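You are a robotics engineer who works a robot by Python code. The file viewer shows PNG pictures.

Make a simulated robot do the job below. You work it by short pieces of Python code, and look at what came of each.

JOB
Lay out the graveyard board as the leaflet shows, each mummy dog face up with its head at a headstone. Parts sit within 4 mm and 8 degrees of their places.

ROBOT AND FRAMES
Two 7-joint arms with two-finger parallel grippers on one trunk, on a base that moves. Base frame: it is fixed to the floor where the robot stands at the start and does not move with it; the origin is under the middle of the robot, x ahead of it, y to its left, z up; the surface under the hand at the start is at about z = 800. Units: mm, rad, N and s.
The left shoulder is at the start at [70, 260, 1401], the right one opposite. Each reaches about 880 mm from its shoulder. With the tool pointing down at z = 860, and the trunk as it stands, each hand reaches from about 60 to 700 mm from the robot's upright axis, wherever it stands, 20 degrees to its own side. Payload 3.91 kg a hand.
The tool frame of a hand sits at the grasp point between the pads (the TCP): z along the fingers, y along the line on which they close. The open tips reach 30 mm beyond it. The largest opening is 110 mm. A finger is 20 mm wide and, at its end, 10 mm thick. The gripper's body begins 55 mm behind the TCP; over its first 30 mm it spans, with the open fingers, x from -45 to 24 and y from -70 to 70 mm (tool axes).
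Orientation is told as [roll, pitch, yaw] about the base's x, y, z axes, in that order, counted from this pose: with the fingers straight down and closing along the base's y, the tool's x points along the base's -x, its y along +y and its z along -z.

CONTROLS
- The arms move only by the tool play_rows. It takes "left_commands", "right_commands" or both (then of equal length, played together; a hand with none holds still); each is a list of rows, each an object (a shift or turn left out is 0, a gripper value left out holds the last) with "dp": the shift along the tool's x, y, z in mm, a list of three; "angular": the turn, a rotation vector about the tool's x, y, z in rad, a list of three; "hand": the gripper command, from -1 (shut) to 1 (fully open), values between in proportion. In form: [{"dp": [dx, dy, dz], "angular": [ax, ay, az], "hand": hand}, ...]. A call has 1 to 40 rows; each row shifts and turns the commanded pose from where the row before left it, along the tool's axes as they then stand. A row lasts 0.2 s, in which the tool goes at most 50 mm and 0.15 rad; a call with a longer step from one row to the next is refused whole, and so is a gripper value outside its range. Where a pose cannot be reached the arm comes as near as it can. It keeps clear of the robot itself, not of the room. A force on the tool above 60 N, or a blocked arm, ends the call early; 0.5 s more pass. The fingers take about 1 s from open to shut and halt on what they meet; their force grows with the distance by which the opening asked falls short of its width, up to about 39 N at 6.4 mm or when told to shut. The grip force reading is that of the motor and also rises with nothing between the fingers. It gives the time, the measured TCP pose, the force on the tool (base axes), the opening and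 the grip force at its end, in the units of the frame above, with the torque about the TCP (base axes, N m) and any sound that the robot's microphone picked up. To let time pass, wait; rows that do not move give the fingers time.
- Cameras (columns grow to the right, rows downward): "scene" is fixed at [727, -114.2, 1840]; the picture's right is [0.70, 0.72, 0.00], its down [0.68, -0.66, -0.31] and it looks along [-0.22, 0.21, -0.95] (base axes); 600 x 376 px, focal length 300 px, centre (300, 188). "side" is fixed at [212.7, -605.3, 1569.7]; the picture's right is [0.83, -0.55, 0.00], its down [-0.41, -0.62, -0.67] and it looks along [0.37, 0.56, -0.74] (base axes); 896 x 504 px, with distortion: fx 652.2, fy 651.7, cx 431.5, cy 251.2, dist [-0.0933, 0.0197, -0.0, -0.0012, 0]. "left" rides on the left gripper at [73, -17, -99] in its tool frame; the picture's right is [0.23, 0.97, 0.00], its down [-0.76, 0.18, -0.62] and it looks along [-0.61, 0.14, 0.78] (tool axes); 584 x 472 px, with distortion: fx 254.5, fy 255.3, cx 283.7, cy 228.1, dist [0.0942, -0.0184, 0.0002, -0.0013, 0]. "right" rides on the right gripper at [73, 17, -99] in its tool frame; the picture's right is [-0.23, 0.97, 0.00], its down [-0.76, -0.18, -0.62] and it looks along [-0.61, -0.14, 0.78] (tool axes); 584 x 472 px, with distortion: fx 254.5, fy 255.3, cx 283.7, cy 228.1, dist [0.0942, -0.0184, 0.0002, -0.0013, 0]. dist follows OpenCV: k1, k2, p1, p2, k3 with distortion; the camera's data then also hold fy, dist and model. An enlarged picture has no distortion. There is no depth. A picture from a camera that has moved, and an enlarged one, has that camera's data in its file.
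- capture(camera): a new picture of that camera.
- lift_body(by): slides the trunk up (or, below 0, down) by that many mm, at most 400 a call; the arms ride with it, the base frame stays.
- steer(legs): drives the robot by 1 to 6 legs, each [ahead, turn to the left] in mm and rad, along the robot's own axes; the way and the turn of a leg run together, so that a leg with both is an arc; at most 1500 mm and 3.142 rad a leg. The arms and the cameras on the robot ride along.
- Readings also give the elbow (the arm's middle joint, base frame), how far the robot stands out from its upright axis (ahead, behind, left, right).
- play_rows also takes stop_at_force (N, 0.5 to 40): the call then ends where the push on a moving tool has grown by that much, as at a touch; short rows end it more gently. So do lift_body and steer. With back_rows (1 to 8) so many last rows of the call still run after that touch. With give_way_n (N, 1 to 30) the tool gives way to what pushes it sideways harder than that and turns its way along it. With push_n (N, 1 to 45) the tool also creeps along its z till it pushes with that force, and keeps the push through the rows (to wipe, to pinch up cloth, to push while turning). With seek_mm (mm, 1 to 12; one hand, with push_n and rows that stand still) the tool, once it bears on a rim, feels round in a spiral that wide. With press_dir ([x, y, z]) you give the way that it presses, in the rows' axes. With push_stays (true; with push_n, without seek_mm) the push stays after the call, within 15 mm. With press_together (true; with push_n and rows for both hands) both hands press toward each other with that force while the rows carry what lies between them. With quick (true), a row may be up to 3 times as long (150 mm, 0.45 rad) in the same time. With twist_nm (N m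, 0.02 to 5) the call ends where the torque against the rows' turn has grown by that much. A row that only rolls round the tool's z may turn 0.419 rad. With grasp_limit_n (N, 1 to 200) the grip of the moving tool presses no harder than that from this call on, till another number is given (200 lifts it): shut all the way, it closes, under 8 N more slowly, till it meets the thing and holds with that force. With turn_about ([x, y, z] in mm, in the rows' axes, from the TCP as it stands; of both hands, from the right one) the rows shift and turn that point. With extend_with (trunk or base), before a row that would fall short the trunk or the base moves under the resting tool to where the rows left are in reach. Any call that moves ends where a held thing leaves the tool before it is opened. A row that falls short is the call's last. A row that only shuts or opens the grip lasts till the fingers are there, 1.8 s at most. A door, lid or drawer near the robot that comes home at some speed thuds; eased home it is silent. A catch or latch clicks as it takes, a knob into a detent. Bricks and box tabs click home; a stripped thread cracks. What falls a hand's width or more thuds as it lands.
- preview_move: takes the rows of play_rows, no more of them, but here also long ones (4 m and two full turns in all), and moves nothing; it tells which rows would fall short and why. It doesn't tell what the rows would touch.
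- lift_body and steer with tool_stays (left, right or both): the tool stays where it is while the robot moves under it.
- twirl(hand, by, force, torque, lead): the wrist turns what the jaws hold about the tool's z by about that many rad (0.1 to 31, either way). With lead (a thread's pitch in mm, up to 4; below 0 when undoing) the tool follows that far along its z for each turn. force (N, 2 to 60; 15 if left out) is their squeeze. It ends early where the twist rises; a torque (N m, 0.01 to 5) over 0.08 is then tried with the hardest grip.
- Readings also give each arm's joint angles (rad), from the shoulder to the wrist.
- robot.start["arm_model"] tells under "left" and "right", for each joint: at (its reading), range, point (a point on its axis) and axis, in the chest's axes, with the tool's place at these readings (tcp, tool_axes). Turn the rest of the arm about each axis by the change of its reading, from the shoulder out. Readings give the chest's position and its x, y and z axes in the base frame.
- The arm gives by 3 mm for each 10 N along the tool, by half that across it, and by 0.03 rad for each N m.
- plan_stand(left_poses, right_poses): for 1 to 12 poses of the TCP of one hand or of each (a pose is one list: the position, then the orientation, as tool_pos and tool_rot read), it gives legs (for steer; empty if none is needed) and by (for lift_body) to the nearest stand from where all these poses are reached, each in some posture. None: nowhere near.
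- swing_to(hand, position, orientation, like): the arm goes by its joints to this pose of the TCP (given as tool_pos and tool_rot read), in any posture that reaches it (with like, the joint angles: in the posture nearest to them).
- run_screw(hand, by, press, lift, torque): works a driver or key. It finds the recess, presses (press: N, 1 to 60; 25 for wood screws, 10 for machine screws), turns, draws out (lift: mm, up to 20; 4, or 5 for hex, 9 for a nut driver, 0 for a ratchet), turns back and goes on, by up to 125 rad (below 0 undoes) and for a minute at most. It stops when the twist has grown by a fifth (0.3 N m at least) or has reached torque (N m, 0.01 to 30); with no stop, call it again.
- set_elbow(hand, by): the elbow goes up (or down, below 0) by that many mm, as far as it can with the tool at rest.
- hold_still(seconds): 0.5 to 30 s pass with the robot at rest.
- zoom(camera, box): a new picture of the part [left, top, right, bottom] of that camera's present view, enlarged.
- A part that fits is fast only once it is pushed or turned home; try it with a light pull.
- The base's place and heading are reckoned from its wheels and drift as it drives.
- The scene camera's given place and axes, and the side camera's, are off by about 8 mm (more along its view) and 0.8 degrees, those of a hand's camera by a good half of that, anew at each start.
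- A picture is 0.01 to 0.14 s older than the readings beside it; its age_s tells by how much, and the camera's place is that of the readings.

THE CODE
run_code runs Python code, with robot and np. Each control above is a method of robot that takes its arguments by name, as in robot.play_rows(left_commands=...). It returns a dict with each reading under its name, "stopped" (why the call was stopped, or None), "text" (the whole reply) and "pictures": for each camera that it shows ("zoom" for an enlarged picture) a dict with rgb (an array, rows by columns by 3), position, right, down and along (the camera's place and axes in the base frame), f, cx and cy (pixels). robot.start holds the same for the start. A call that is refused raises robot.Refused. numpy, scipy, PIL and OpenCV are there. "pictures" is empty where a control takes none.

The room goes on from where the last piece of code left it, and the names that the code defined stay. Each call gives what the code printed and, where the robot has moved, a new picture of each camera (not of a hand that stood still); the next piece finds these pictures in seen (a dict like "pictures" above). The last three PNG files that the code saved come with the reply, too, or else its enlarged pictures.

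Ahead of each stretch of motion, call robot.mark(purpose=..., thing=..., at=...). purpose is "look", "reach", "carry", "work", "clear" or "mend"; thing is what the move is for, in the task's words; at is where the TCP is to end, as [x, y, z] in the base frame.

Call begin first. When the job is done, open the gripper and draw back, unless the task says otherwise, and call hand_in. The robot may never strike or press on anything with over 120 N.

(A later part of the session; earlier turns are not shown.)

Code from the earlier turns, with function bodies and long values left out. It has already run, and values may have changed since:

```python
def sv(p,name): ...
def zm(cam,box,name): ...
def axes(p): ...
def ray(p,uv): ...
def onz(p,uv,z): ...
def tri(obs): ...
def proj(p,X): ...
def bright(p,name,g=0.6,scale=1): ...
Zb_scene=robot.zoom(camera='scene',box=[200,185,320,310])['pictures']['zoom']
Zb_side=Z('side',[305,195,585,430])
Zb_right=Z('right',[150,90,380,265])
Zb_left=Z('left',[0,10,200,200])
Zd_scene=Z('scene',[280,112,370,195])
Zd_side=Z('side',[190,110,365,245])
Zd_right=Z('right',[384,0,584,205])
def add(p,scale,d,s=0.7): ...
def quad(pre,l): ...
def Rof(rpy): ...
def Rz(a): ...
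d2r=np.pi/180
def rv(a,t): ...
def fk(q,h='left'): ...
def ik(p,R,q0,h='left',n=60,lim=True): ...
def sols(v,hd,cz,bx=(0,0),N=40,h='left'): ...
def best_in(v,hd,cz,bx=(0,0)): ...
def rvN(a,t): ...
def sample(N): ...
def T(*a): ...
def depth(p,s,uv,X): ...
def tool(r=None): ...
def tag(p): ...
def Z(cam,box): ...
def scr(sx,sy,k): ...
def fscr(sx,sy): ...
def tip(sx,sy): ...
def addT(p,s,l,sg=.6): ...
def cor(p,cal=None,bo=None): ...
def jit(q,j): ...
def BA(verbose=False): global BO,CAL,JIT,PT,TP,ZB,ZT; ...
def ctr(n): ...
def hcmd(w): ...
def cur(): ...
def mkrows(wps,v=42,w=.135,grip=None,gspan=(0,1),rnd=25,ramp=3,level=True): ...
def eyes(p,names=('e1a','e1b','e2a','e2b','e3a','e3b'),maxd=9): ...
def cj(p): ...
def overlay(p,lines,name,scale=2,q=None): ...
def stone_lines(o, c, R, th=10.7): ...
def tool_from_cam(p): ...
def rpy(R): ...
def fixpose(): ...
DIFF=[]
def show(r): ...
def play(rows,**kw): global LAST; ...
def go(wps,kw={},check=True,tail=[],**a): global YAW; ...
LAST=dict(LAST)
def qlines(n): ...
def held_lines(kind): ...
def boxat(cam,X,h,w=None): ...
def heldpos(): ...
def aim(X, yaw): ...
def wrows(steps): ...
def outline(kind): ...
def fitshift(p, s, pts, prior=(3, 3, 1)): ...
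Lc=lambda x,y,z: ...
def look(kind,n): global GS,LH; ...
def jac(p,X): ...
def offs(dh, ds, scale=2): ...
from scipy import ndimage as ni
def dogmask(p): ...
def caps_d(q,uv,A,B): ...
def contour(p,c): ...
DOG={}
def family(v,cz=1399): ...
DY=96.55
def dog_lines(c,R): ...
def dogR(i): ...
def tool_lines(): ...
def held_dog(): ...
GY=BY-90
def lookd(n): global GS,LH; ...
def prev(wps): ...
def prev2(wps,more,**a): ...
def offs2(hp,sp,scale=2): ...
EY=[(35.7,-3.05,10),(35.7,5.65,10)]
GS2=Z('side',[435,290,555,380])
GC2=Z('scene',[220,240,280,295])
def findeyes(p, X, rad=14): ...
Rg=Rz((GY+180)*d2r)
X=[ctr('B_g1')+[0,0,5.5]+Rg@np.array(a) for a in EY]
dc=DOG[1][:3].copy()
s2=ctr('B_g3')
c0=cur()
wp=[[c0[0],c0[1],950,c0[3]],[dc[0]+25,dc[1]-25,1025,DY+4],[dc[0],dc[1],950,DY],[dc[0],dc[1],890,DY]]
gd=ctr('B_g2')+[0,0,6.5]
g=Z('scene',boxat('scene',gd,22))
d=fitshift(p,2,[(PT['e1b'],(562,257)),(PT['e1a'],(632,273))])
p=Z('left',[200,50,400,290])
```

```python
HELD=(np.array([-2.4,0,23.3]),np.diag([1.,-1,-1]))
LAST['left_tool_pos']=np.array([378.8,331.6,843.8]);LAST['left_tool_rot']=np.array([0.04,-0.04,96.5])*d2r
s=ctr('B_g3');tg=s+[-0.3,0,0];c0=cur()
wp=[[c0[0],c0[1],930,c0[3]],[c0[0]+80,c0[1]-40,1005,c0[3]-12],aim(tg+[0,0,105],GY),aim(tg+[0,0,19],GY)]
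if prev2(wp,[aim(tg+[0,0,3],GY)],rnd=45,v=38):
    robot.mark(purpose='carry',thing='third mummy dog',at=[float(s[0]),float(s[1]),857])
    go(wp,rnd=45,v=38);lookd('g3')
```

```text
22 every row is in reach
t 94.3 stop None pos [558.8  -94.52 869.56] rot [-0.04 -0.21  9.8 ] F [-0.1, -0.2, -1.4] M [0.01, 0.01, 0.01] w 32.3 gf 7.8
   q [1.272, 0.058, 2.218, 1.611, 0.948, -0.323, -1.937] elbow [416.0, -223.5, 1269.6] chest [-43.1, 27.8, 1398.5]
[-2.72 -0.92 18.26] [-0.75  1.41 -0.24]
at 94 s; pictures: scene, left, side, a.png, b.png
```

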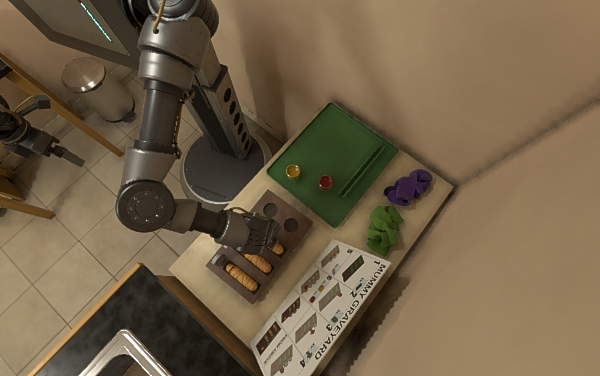

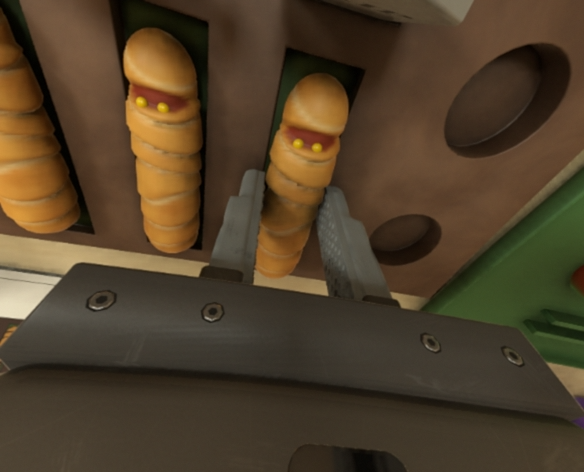

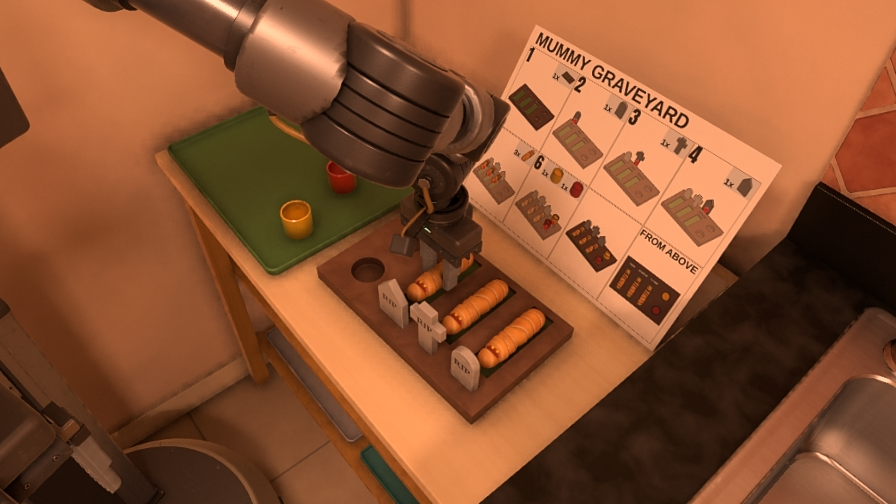

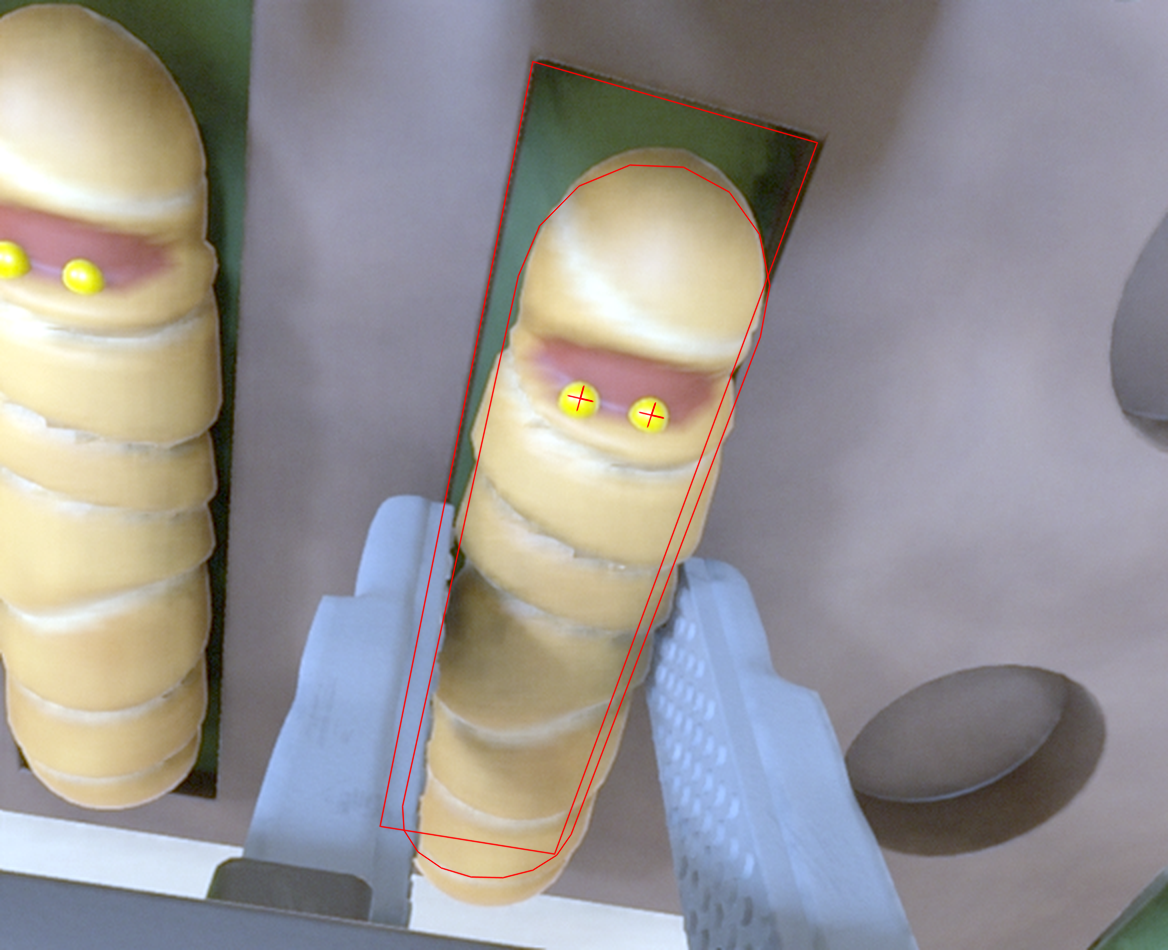

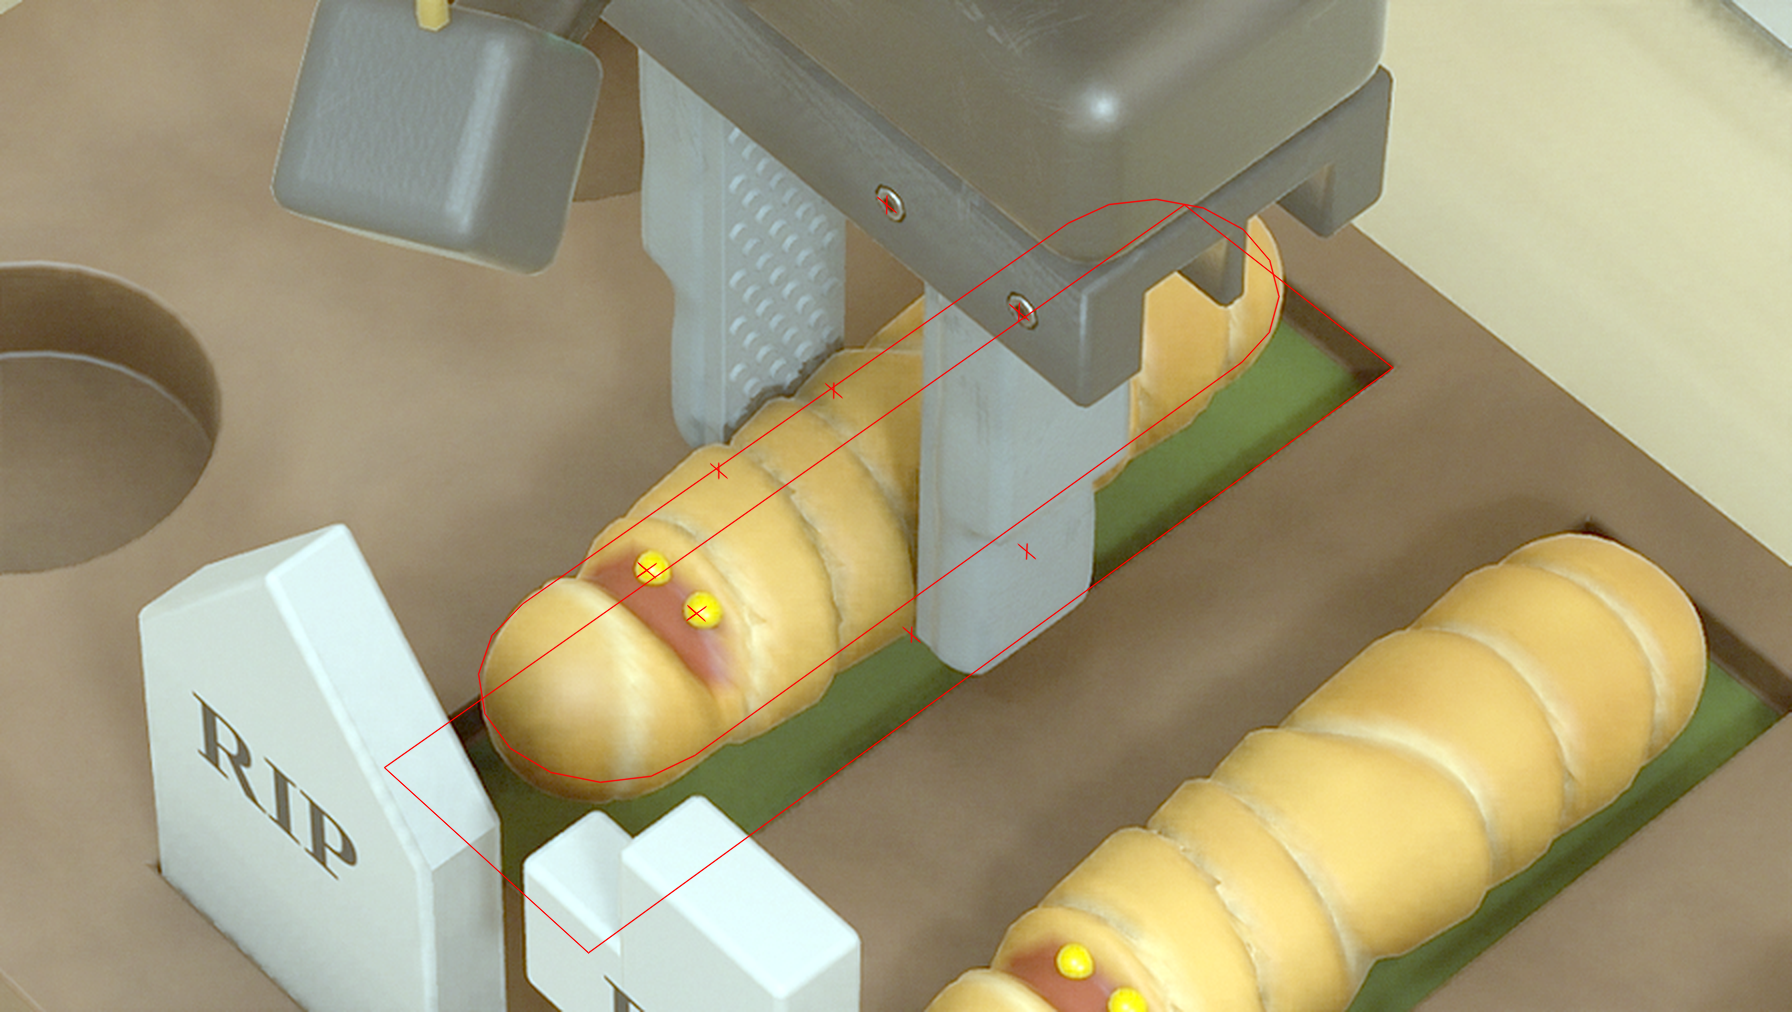

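```python
e=offs((-2,3),(5,-3))
play(wrows([[-e[0],-e[1],-3]]+[[0,0,-3.2]]*2+[[0,0,-1.6]]*4),stop_at_force=3);print(heldpos()-s)
GS=Z('side',boxat('side',s+[0,0,10],42));overlay(GS,dog_lines(s+[0,0,6.5],Rg)+[qlines('g3')],'a.png',1)
YC=T((Zd_scene,3,(465,800)),(Zd_side,2,(1037,760)),(Zd_right,3,(641,692)),(Zb_left,2,(640,336)))[0]
RC=T((Zd_scene,3,(908,947)),(Zd_side,2,(1374,435)),(Zd_right,3,(843,1139)))[0]
HN=T((Zb_scene,2,(662,150)),(Zb_side,2,(566,319)),(Zb_right,2,(847,341)))[0]
HF=T((Zb_scene,2,(786,242)),(Zb_side,2,(760,193)),(Zb_right,2,(921,560)))[0]
print(YC,RC,HN,HF)
def circ(c,r,R=np.eye(3)):
    t=np.linspace(0,2*np.pi,49);return c+np.c_[r*np.cos(t),r*np.sin(t),0*t]@R.T
def cup_lines(c,R=np.eye(3)): return [circ(c,24.2,R),circ(c+R@[0,0,-40.5],24.2,R)]
overlay(Zd_side,cup_lines(YC)+cup_lines(RC),'b.png')
overlay(Zb_side,[circ(h+[0,0,z],25) for h in(HN,HF) for z in(0,-17)],'c.png')
```

```text
delta [ 0.62 -0.1   0.23] res [-0.01  0.13 -0.11  0.09  0.41 -0.07  0.16] offset [-2.1  -1.03 18.49]
t 96.3 stop stopped in row 7 (left hand): the force on the tool changed by as much as was asked; the commanded pose now lies on the row's line, as far along as the tool got pos [560.74 -92.75 857.05] rot [-0.09 -0.22  9.76] F [-0.6, 0.4, 0.5] M [0.03, -0.03, 0.02] w 32.3 gf 7.5
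   q [1.241, 0.065, 2.218, 1.569, 0.939, -0.33, -1.908] elbow [415.6, -221.1, 1261.0] chest [-43.9, 28.1, 1399.7]
    stopped in row 7 (left hand) the force on the tool changed by as much as was asked; the commanded pose now lies on the row's line, as far along as the tool got
[-0.78  0.83  5.75]
[438.55 134.59 848.85] [547.25 189.68 848.82] [484.44 -15.75 827.74] [573.    -0.58 827.71]
at 96 s; pictures: scene, left, side, a.png, b.png, c.png
```

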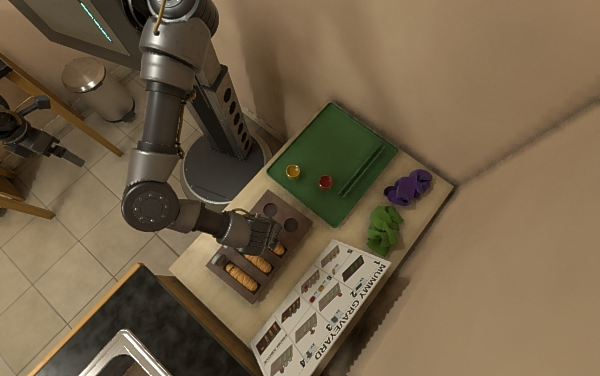

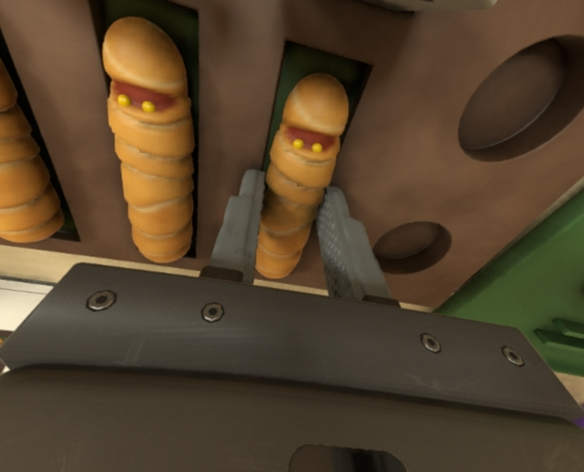

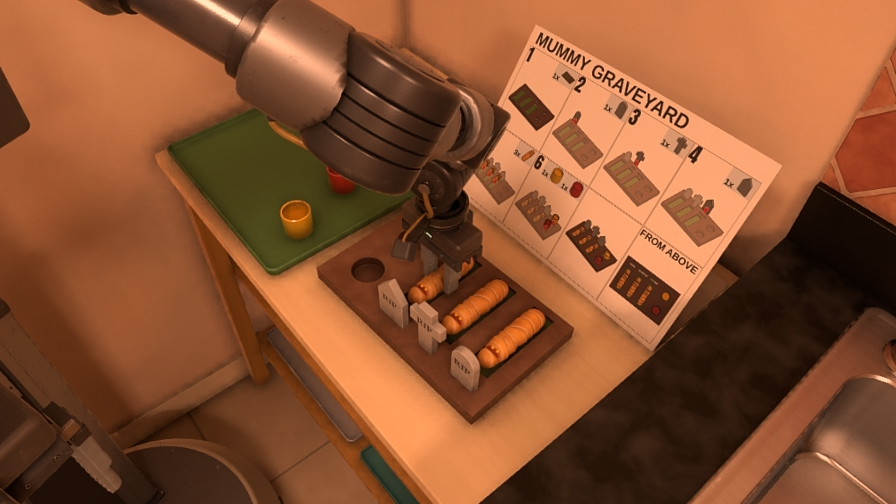

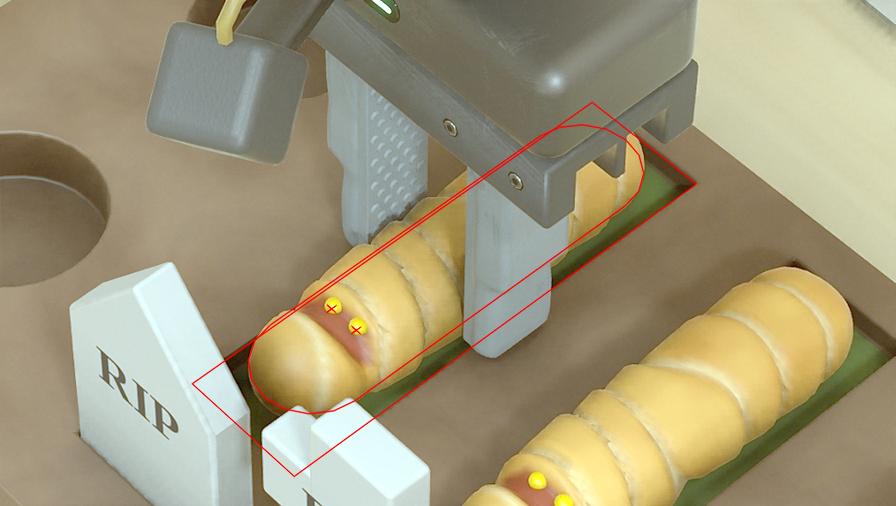

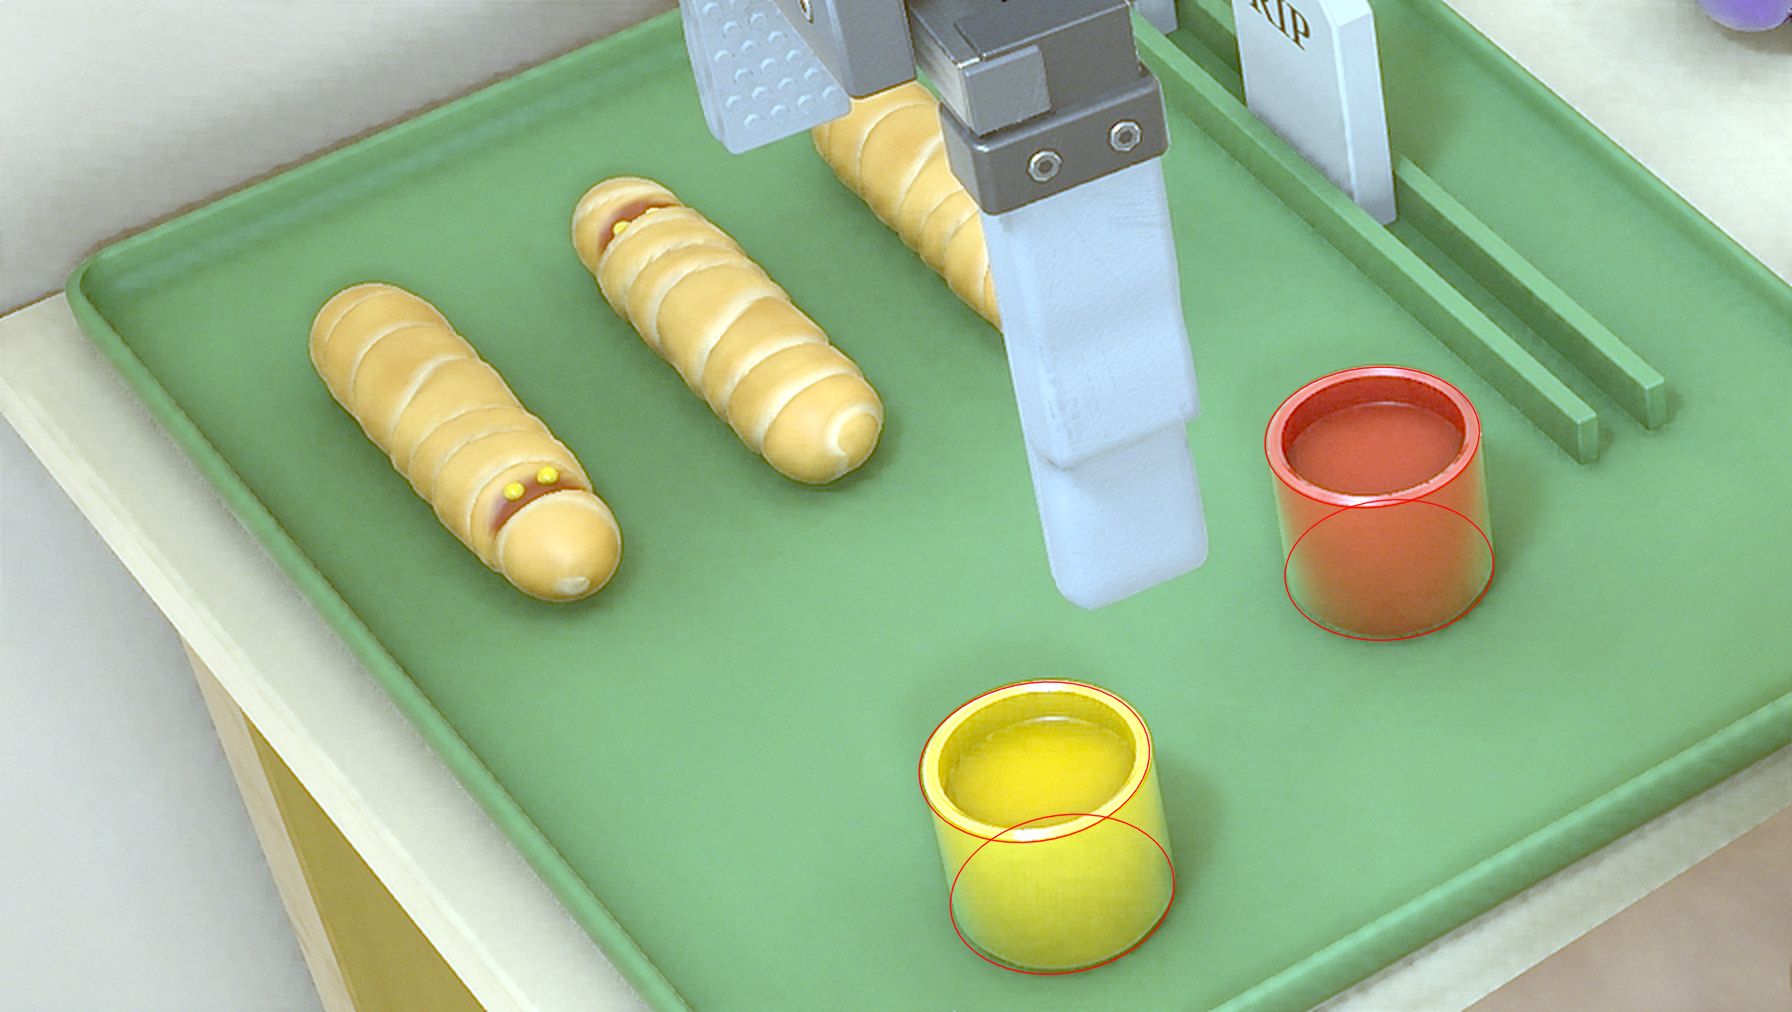

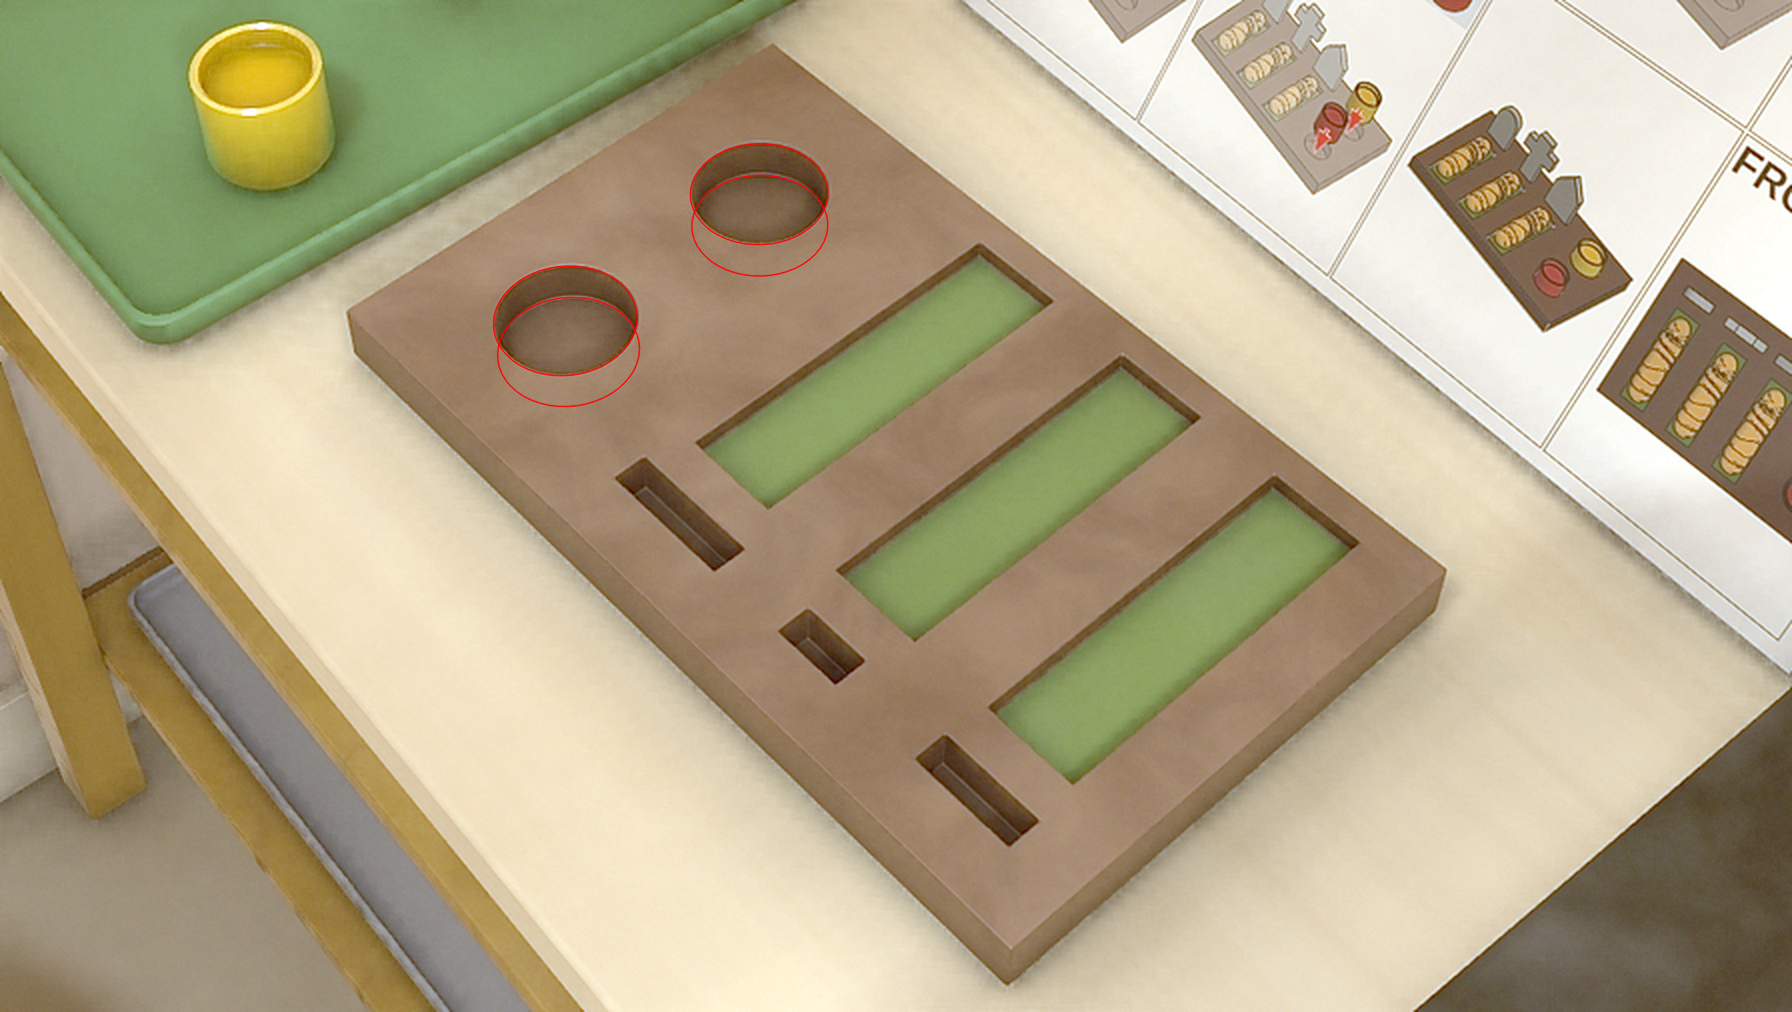

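```python
YC=YC+[.5,.2,0];CY=55;c0=cur()
wp=[[c0[0],c0[1],925,c0[3]],[YC[0],YC[1],920,CY],[YC[0],YC[1],895,CY]]
if prev2(wp,[[YC[0],YC[1],858,CY],[YC[0],YC[1],905,CY],[HN[0],HN[1],905,CY],[HN[0],HN[1],858,CY]],rnd=30,v=32):
    robot.mark(purpose='clear',thing='third mummy dog',at=[float(c0[0]),float(c0[1]),925])
    play([{'hand':hcmd(48)}])
    robot.mark(purpose='reach',thing='yellow cup',at=[float(YC[0]),float(YC[1]),858])
    go(wp,rnd=30,v=32,grip=68,gspan=(.25,1))
    p=Z('left',[200,50,400,230]);overlay(p,cup_lines(YC),'a.png')
    g=Z('side',boxat('side',YC+[0,0,50],60));overlay(g,cup_lines(YC)+tool_lines(),'b.png',1);print(DIFF[-1])
```

```text
17 every row is in reach
t 97.1 stop None pos [560.94 -92.86 856.85] rot [-0.09 -0.22  9.75] F [-0.3, 0.8, -0.3] M [0.03, 0.02, -0.01] w 48.4 gf 0.1
   q [1.241, 0.065, 2.218, 1.566, 0.939, -0.328, -1.906] elbow [414.2, -217.1, 1260.3] chest [-44.1, 28.2, 1399.7]
    left_mean force [-0.24, 0.01, 0.2]
    right_mean force [-0.07, 0.16, -0.02]
t 100.1 stop None pos [440.15 134.78 895.83] rot [ 0.12  0.01 54.88] F [0.2, -0.7, -0.4] M [0.02, 0.0, 0.01] w 68.3 gf 0.1
   q [1.059, 0.485, 2.457, 2.124, 1.271, -0.705, -2.19] elbow [514.2, -87.0, 1219.7] chest [-43.8, 27.5, 1397.3]
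[-0.81  0.63 -0.67]
at 100 s; pictures: scene, left, side, a.png, b.png
```

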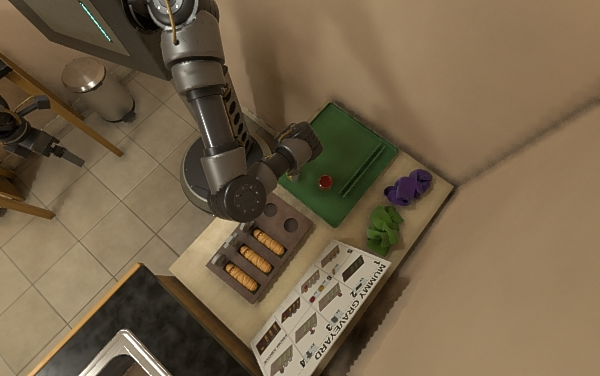

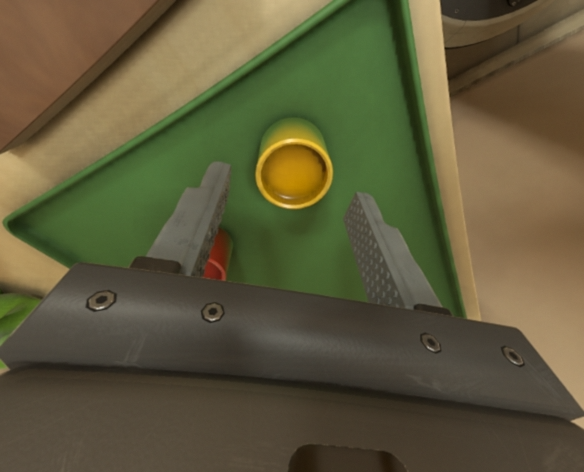

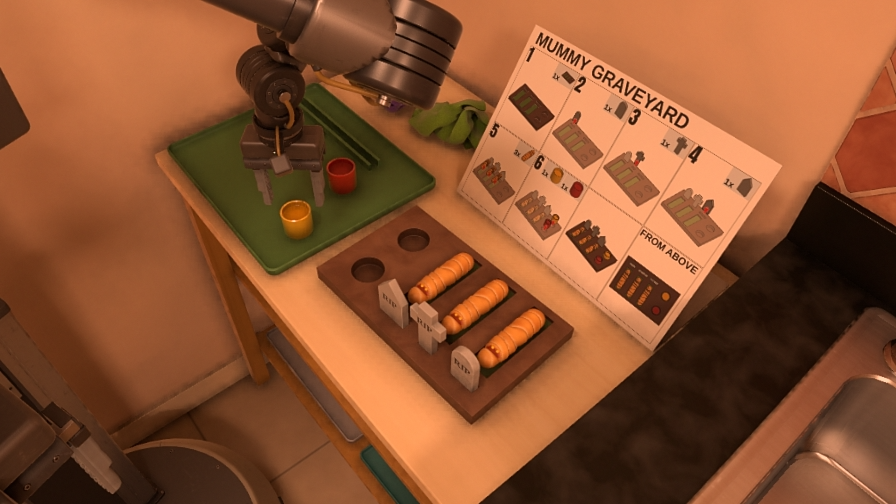

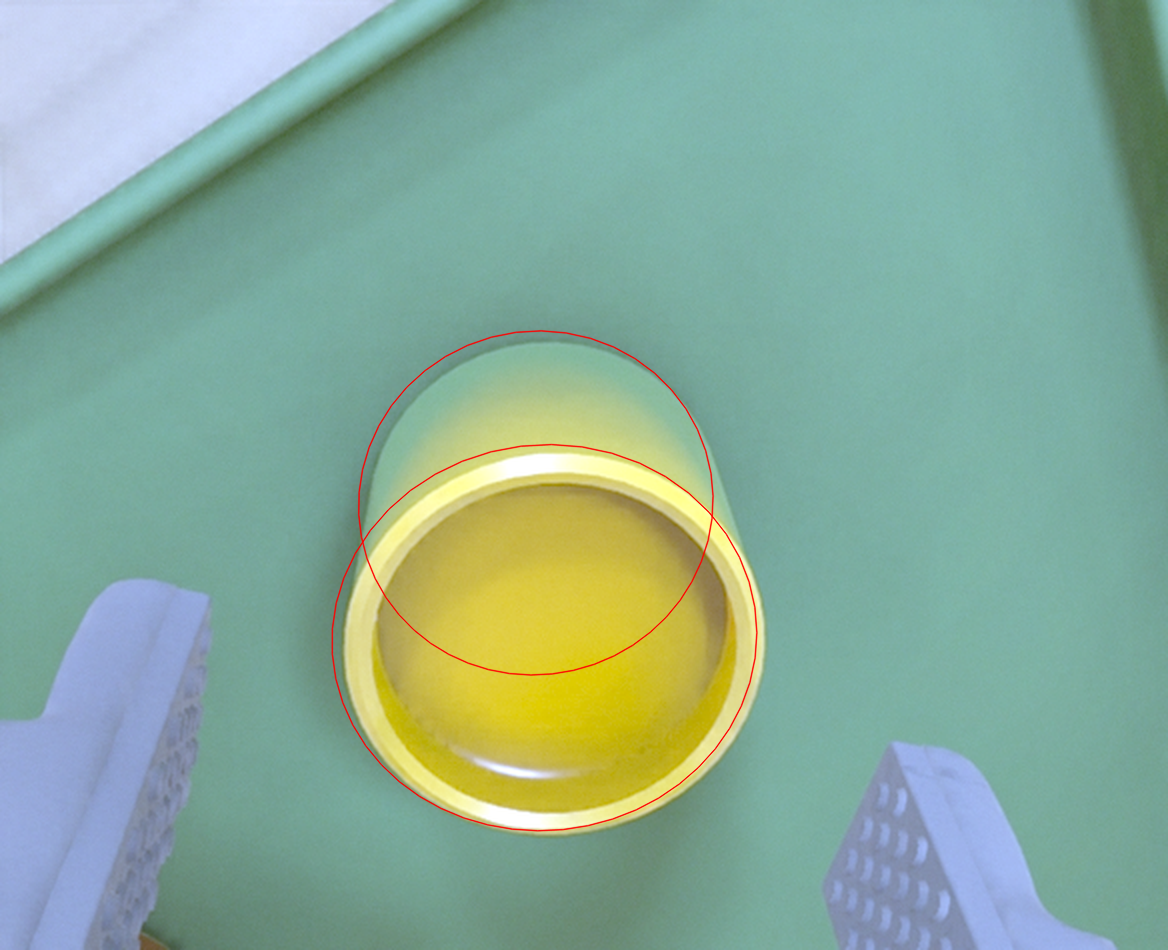

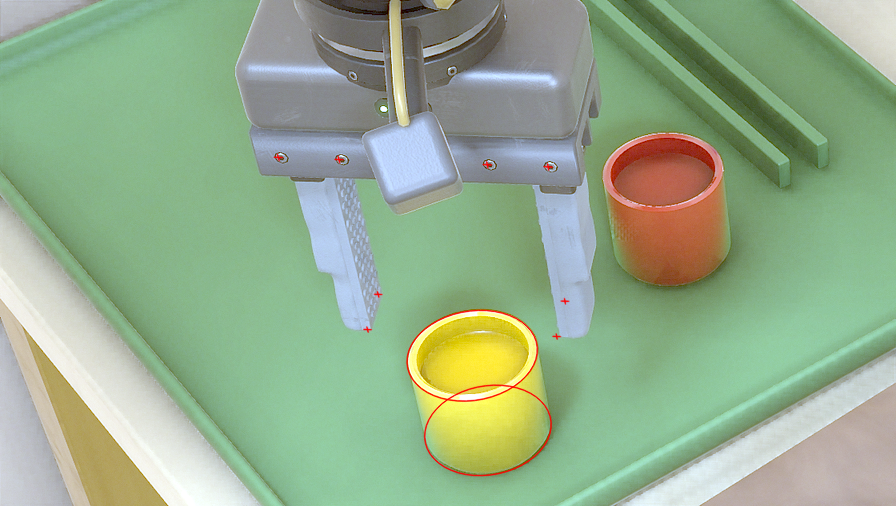

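```python
d=fitshift(p,2,[(YC,proj(cor(p),YC)[0]*2+[10,5])])
go([[YC[0]+d[0],YC[1]+d[1],880,CY],[YC[0]+d[0],YC[1]+d[1],858.5,CY]],v=15,rnd=8)
a1=LAST['left_tool_pos'].copy();a2=np.array(LAST['raw_pos'])
play([{'hand':-1}],grasp_limit_n=15);print(DIFF[-2:])
avg=(a1+a2+LAST['left_tool_pos']+LAST['raw_pos'])/4;print(avg)
HELD=(np.array([0,0,9.6]),np.diag([1.,-1,-1]))
def held_cup():
    t,R=tool();return cup_lines(t+R@HELD[0],R@HELD[1])
p=Z('left',[200,110,390,290]);overlay(p,held_cup(),'a.png')
```

```text
shift [-0.84  0.99  0.04] res 0.06561641289050613
t 101.6 stop None pos [439.41 135.23 857.51] rot [ 0.05  0.   55.32] F [-0.9, 0.0, 0.4] M [0.0, -0.03, 0.0] w 68.3 gf 0.0
   q [0.969, 0.403, 2.487, 1.99, 1.204, -0.756, -1.99] elbow [485.9, -91.2, 1185.1] chest [-44.5, 28.2, 1398.7]
t 103.1 stop None pos [439.05 135.42 859.05] rot [-0.06  0.11 55.41] F [-0.4, 0.4, 0.0] M [-0.02, 0.05, -0.03] w 47.3 gf 14.4
   q [0.97, 0.407, 2.485, 1.993, 1.208, -0.754, -1.995] elbow [487.3, -94.8, 1186.9] chest [-44.4, 28.2, 1398.7]
    left_mean force [0.11, 0.01, -0.16]
    right_mean force [0.18, 0.22, 0.11]
[array([1.11, 1.56, 0.51]), array([0.02, 0.17, 0.45])]
[438.72 135.34 858.04]
at 103 s; pictures: scene, left, side, a.png
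```

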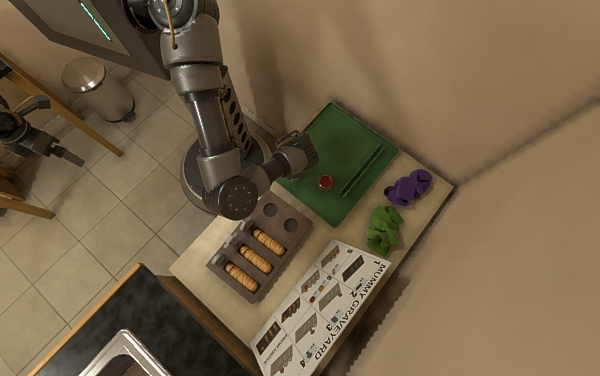

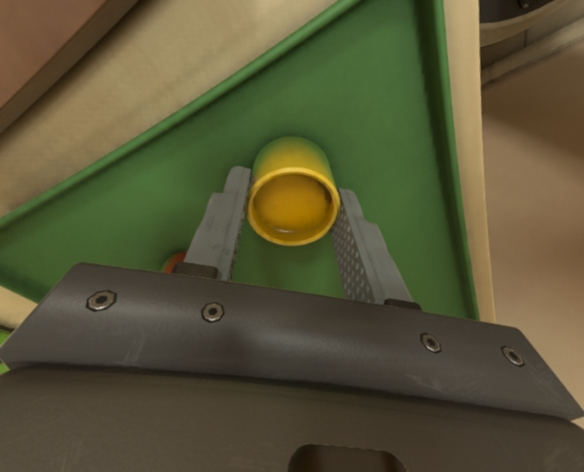

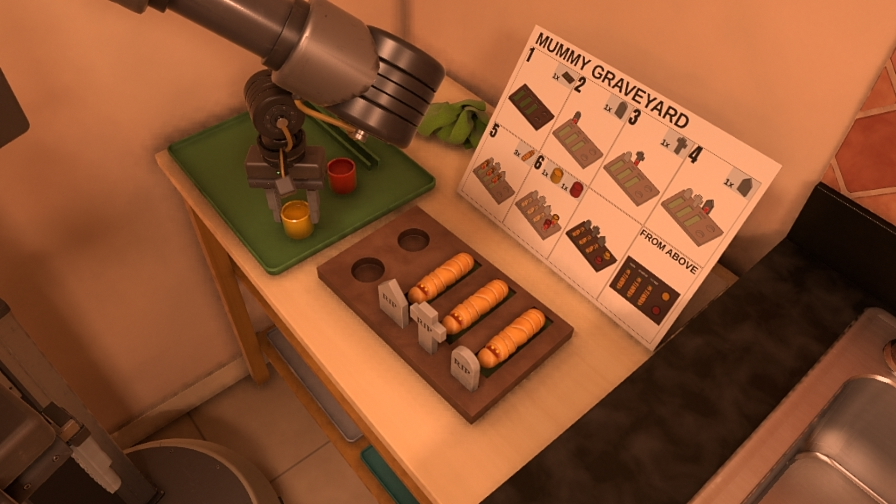

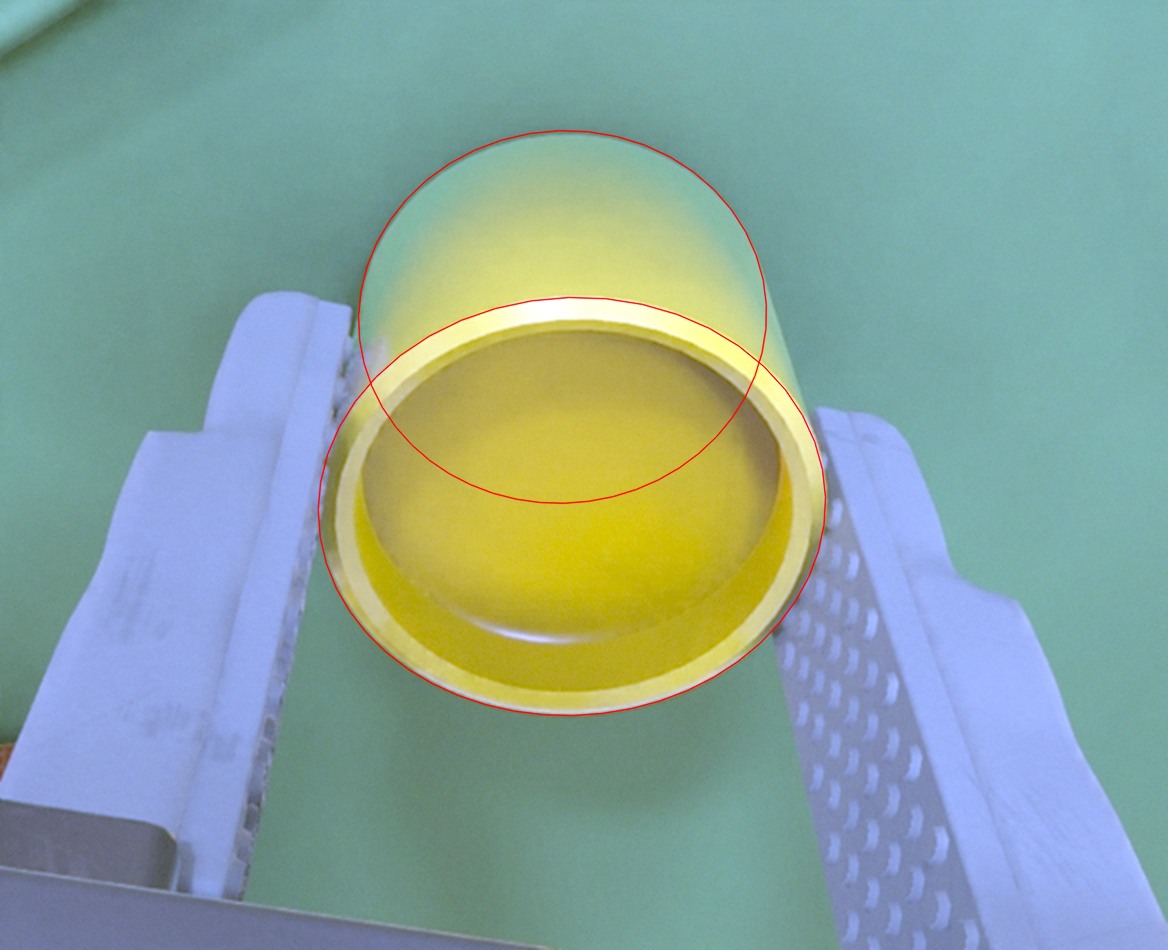

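```python
LAST['left_tool_pos']=avg;s=HN.copy();s[2]=ZB;tg=s+[-.4,0,40];c0=cur()
robot.mark(purpose='carry',thing='yellow cup',at=[float(s[0]),float(s[1]),861])
go([[c0[0],c0[1],908,CY],aim(tg+[0,0,32],CY),aim(tg+[0,0,7],CY)],rnd=25,v=22,ramp=4)
def lookc():
    global LH,GS
    LH=Z('left',[220,105,370,255]);overlay(LH,held_cup()+[circ(s,25)],'a.png',2)
    GS=Z('side',boxat('side',s+[0,0,20],32));overlay(GS,held_cup()+[circ(s,25)],'b.png',2);print(heldpos()-s,DIFF[-1])
lookc()
```

```text
t 106.2 stop None pos [483.24 -16.71 886.22] rot [ 0.    0.06 54.89] F [0.7, 0.0, -0.6] M [-0.01, 0.01, -0.01] w 47.3 gf 14.3
   q [1.208, 0.038, 2.236, 1.962, 1.091, -0.574, -1.47] elbow [404.8, -221.0, 1249.0] chest [-43.8, 27.6, 1400.6]
[-1.2  -0.97 48.62] [-1.46  1.08  0.12]
at 106 s; pictures: scene, left, side, a.png, b.png
```

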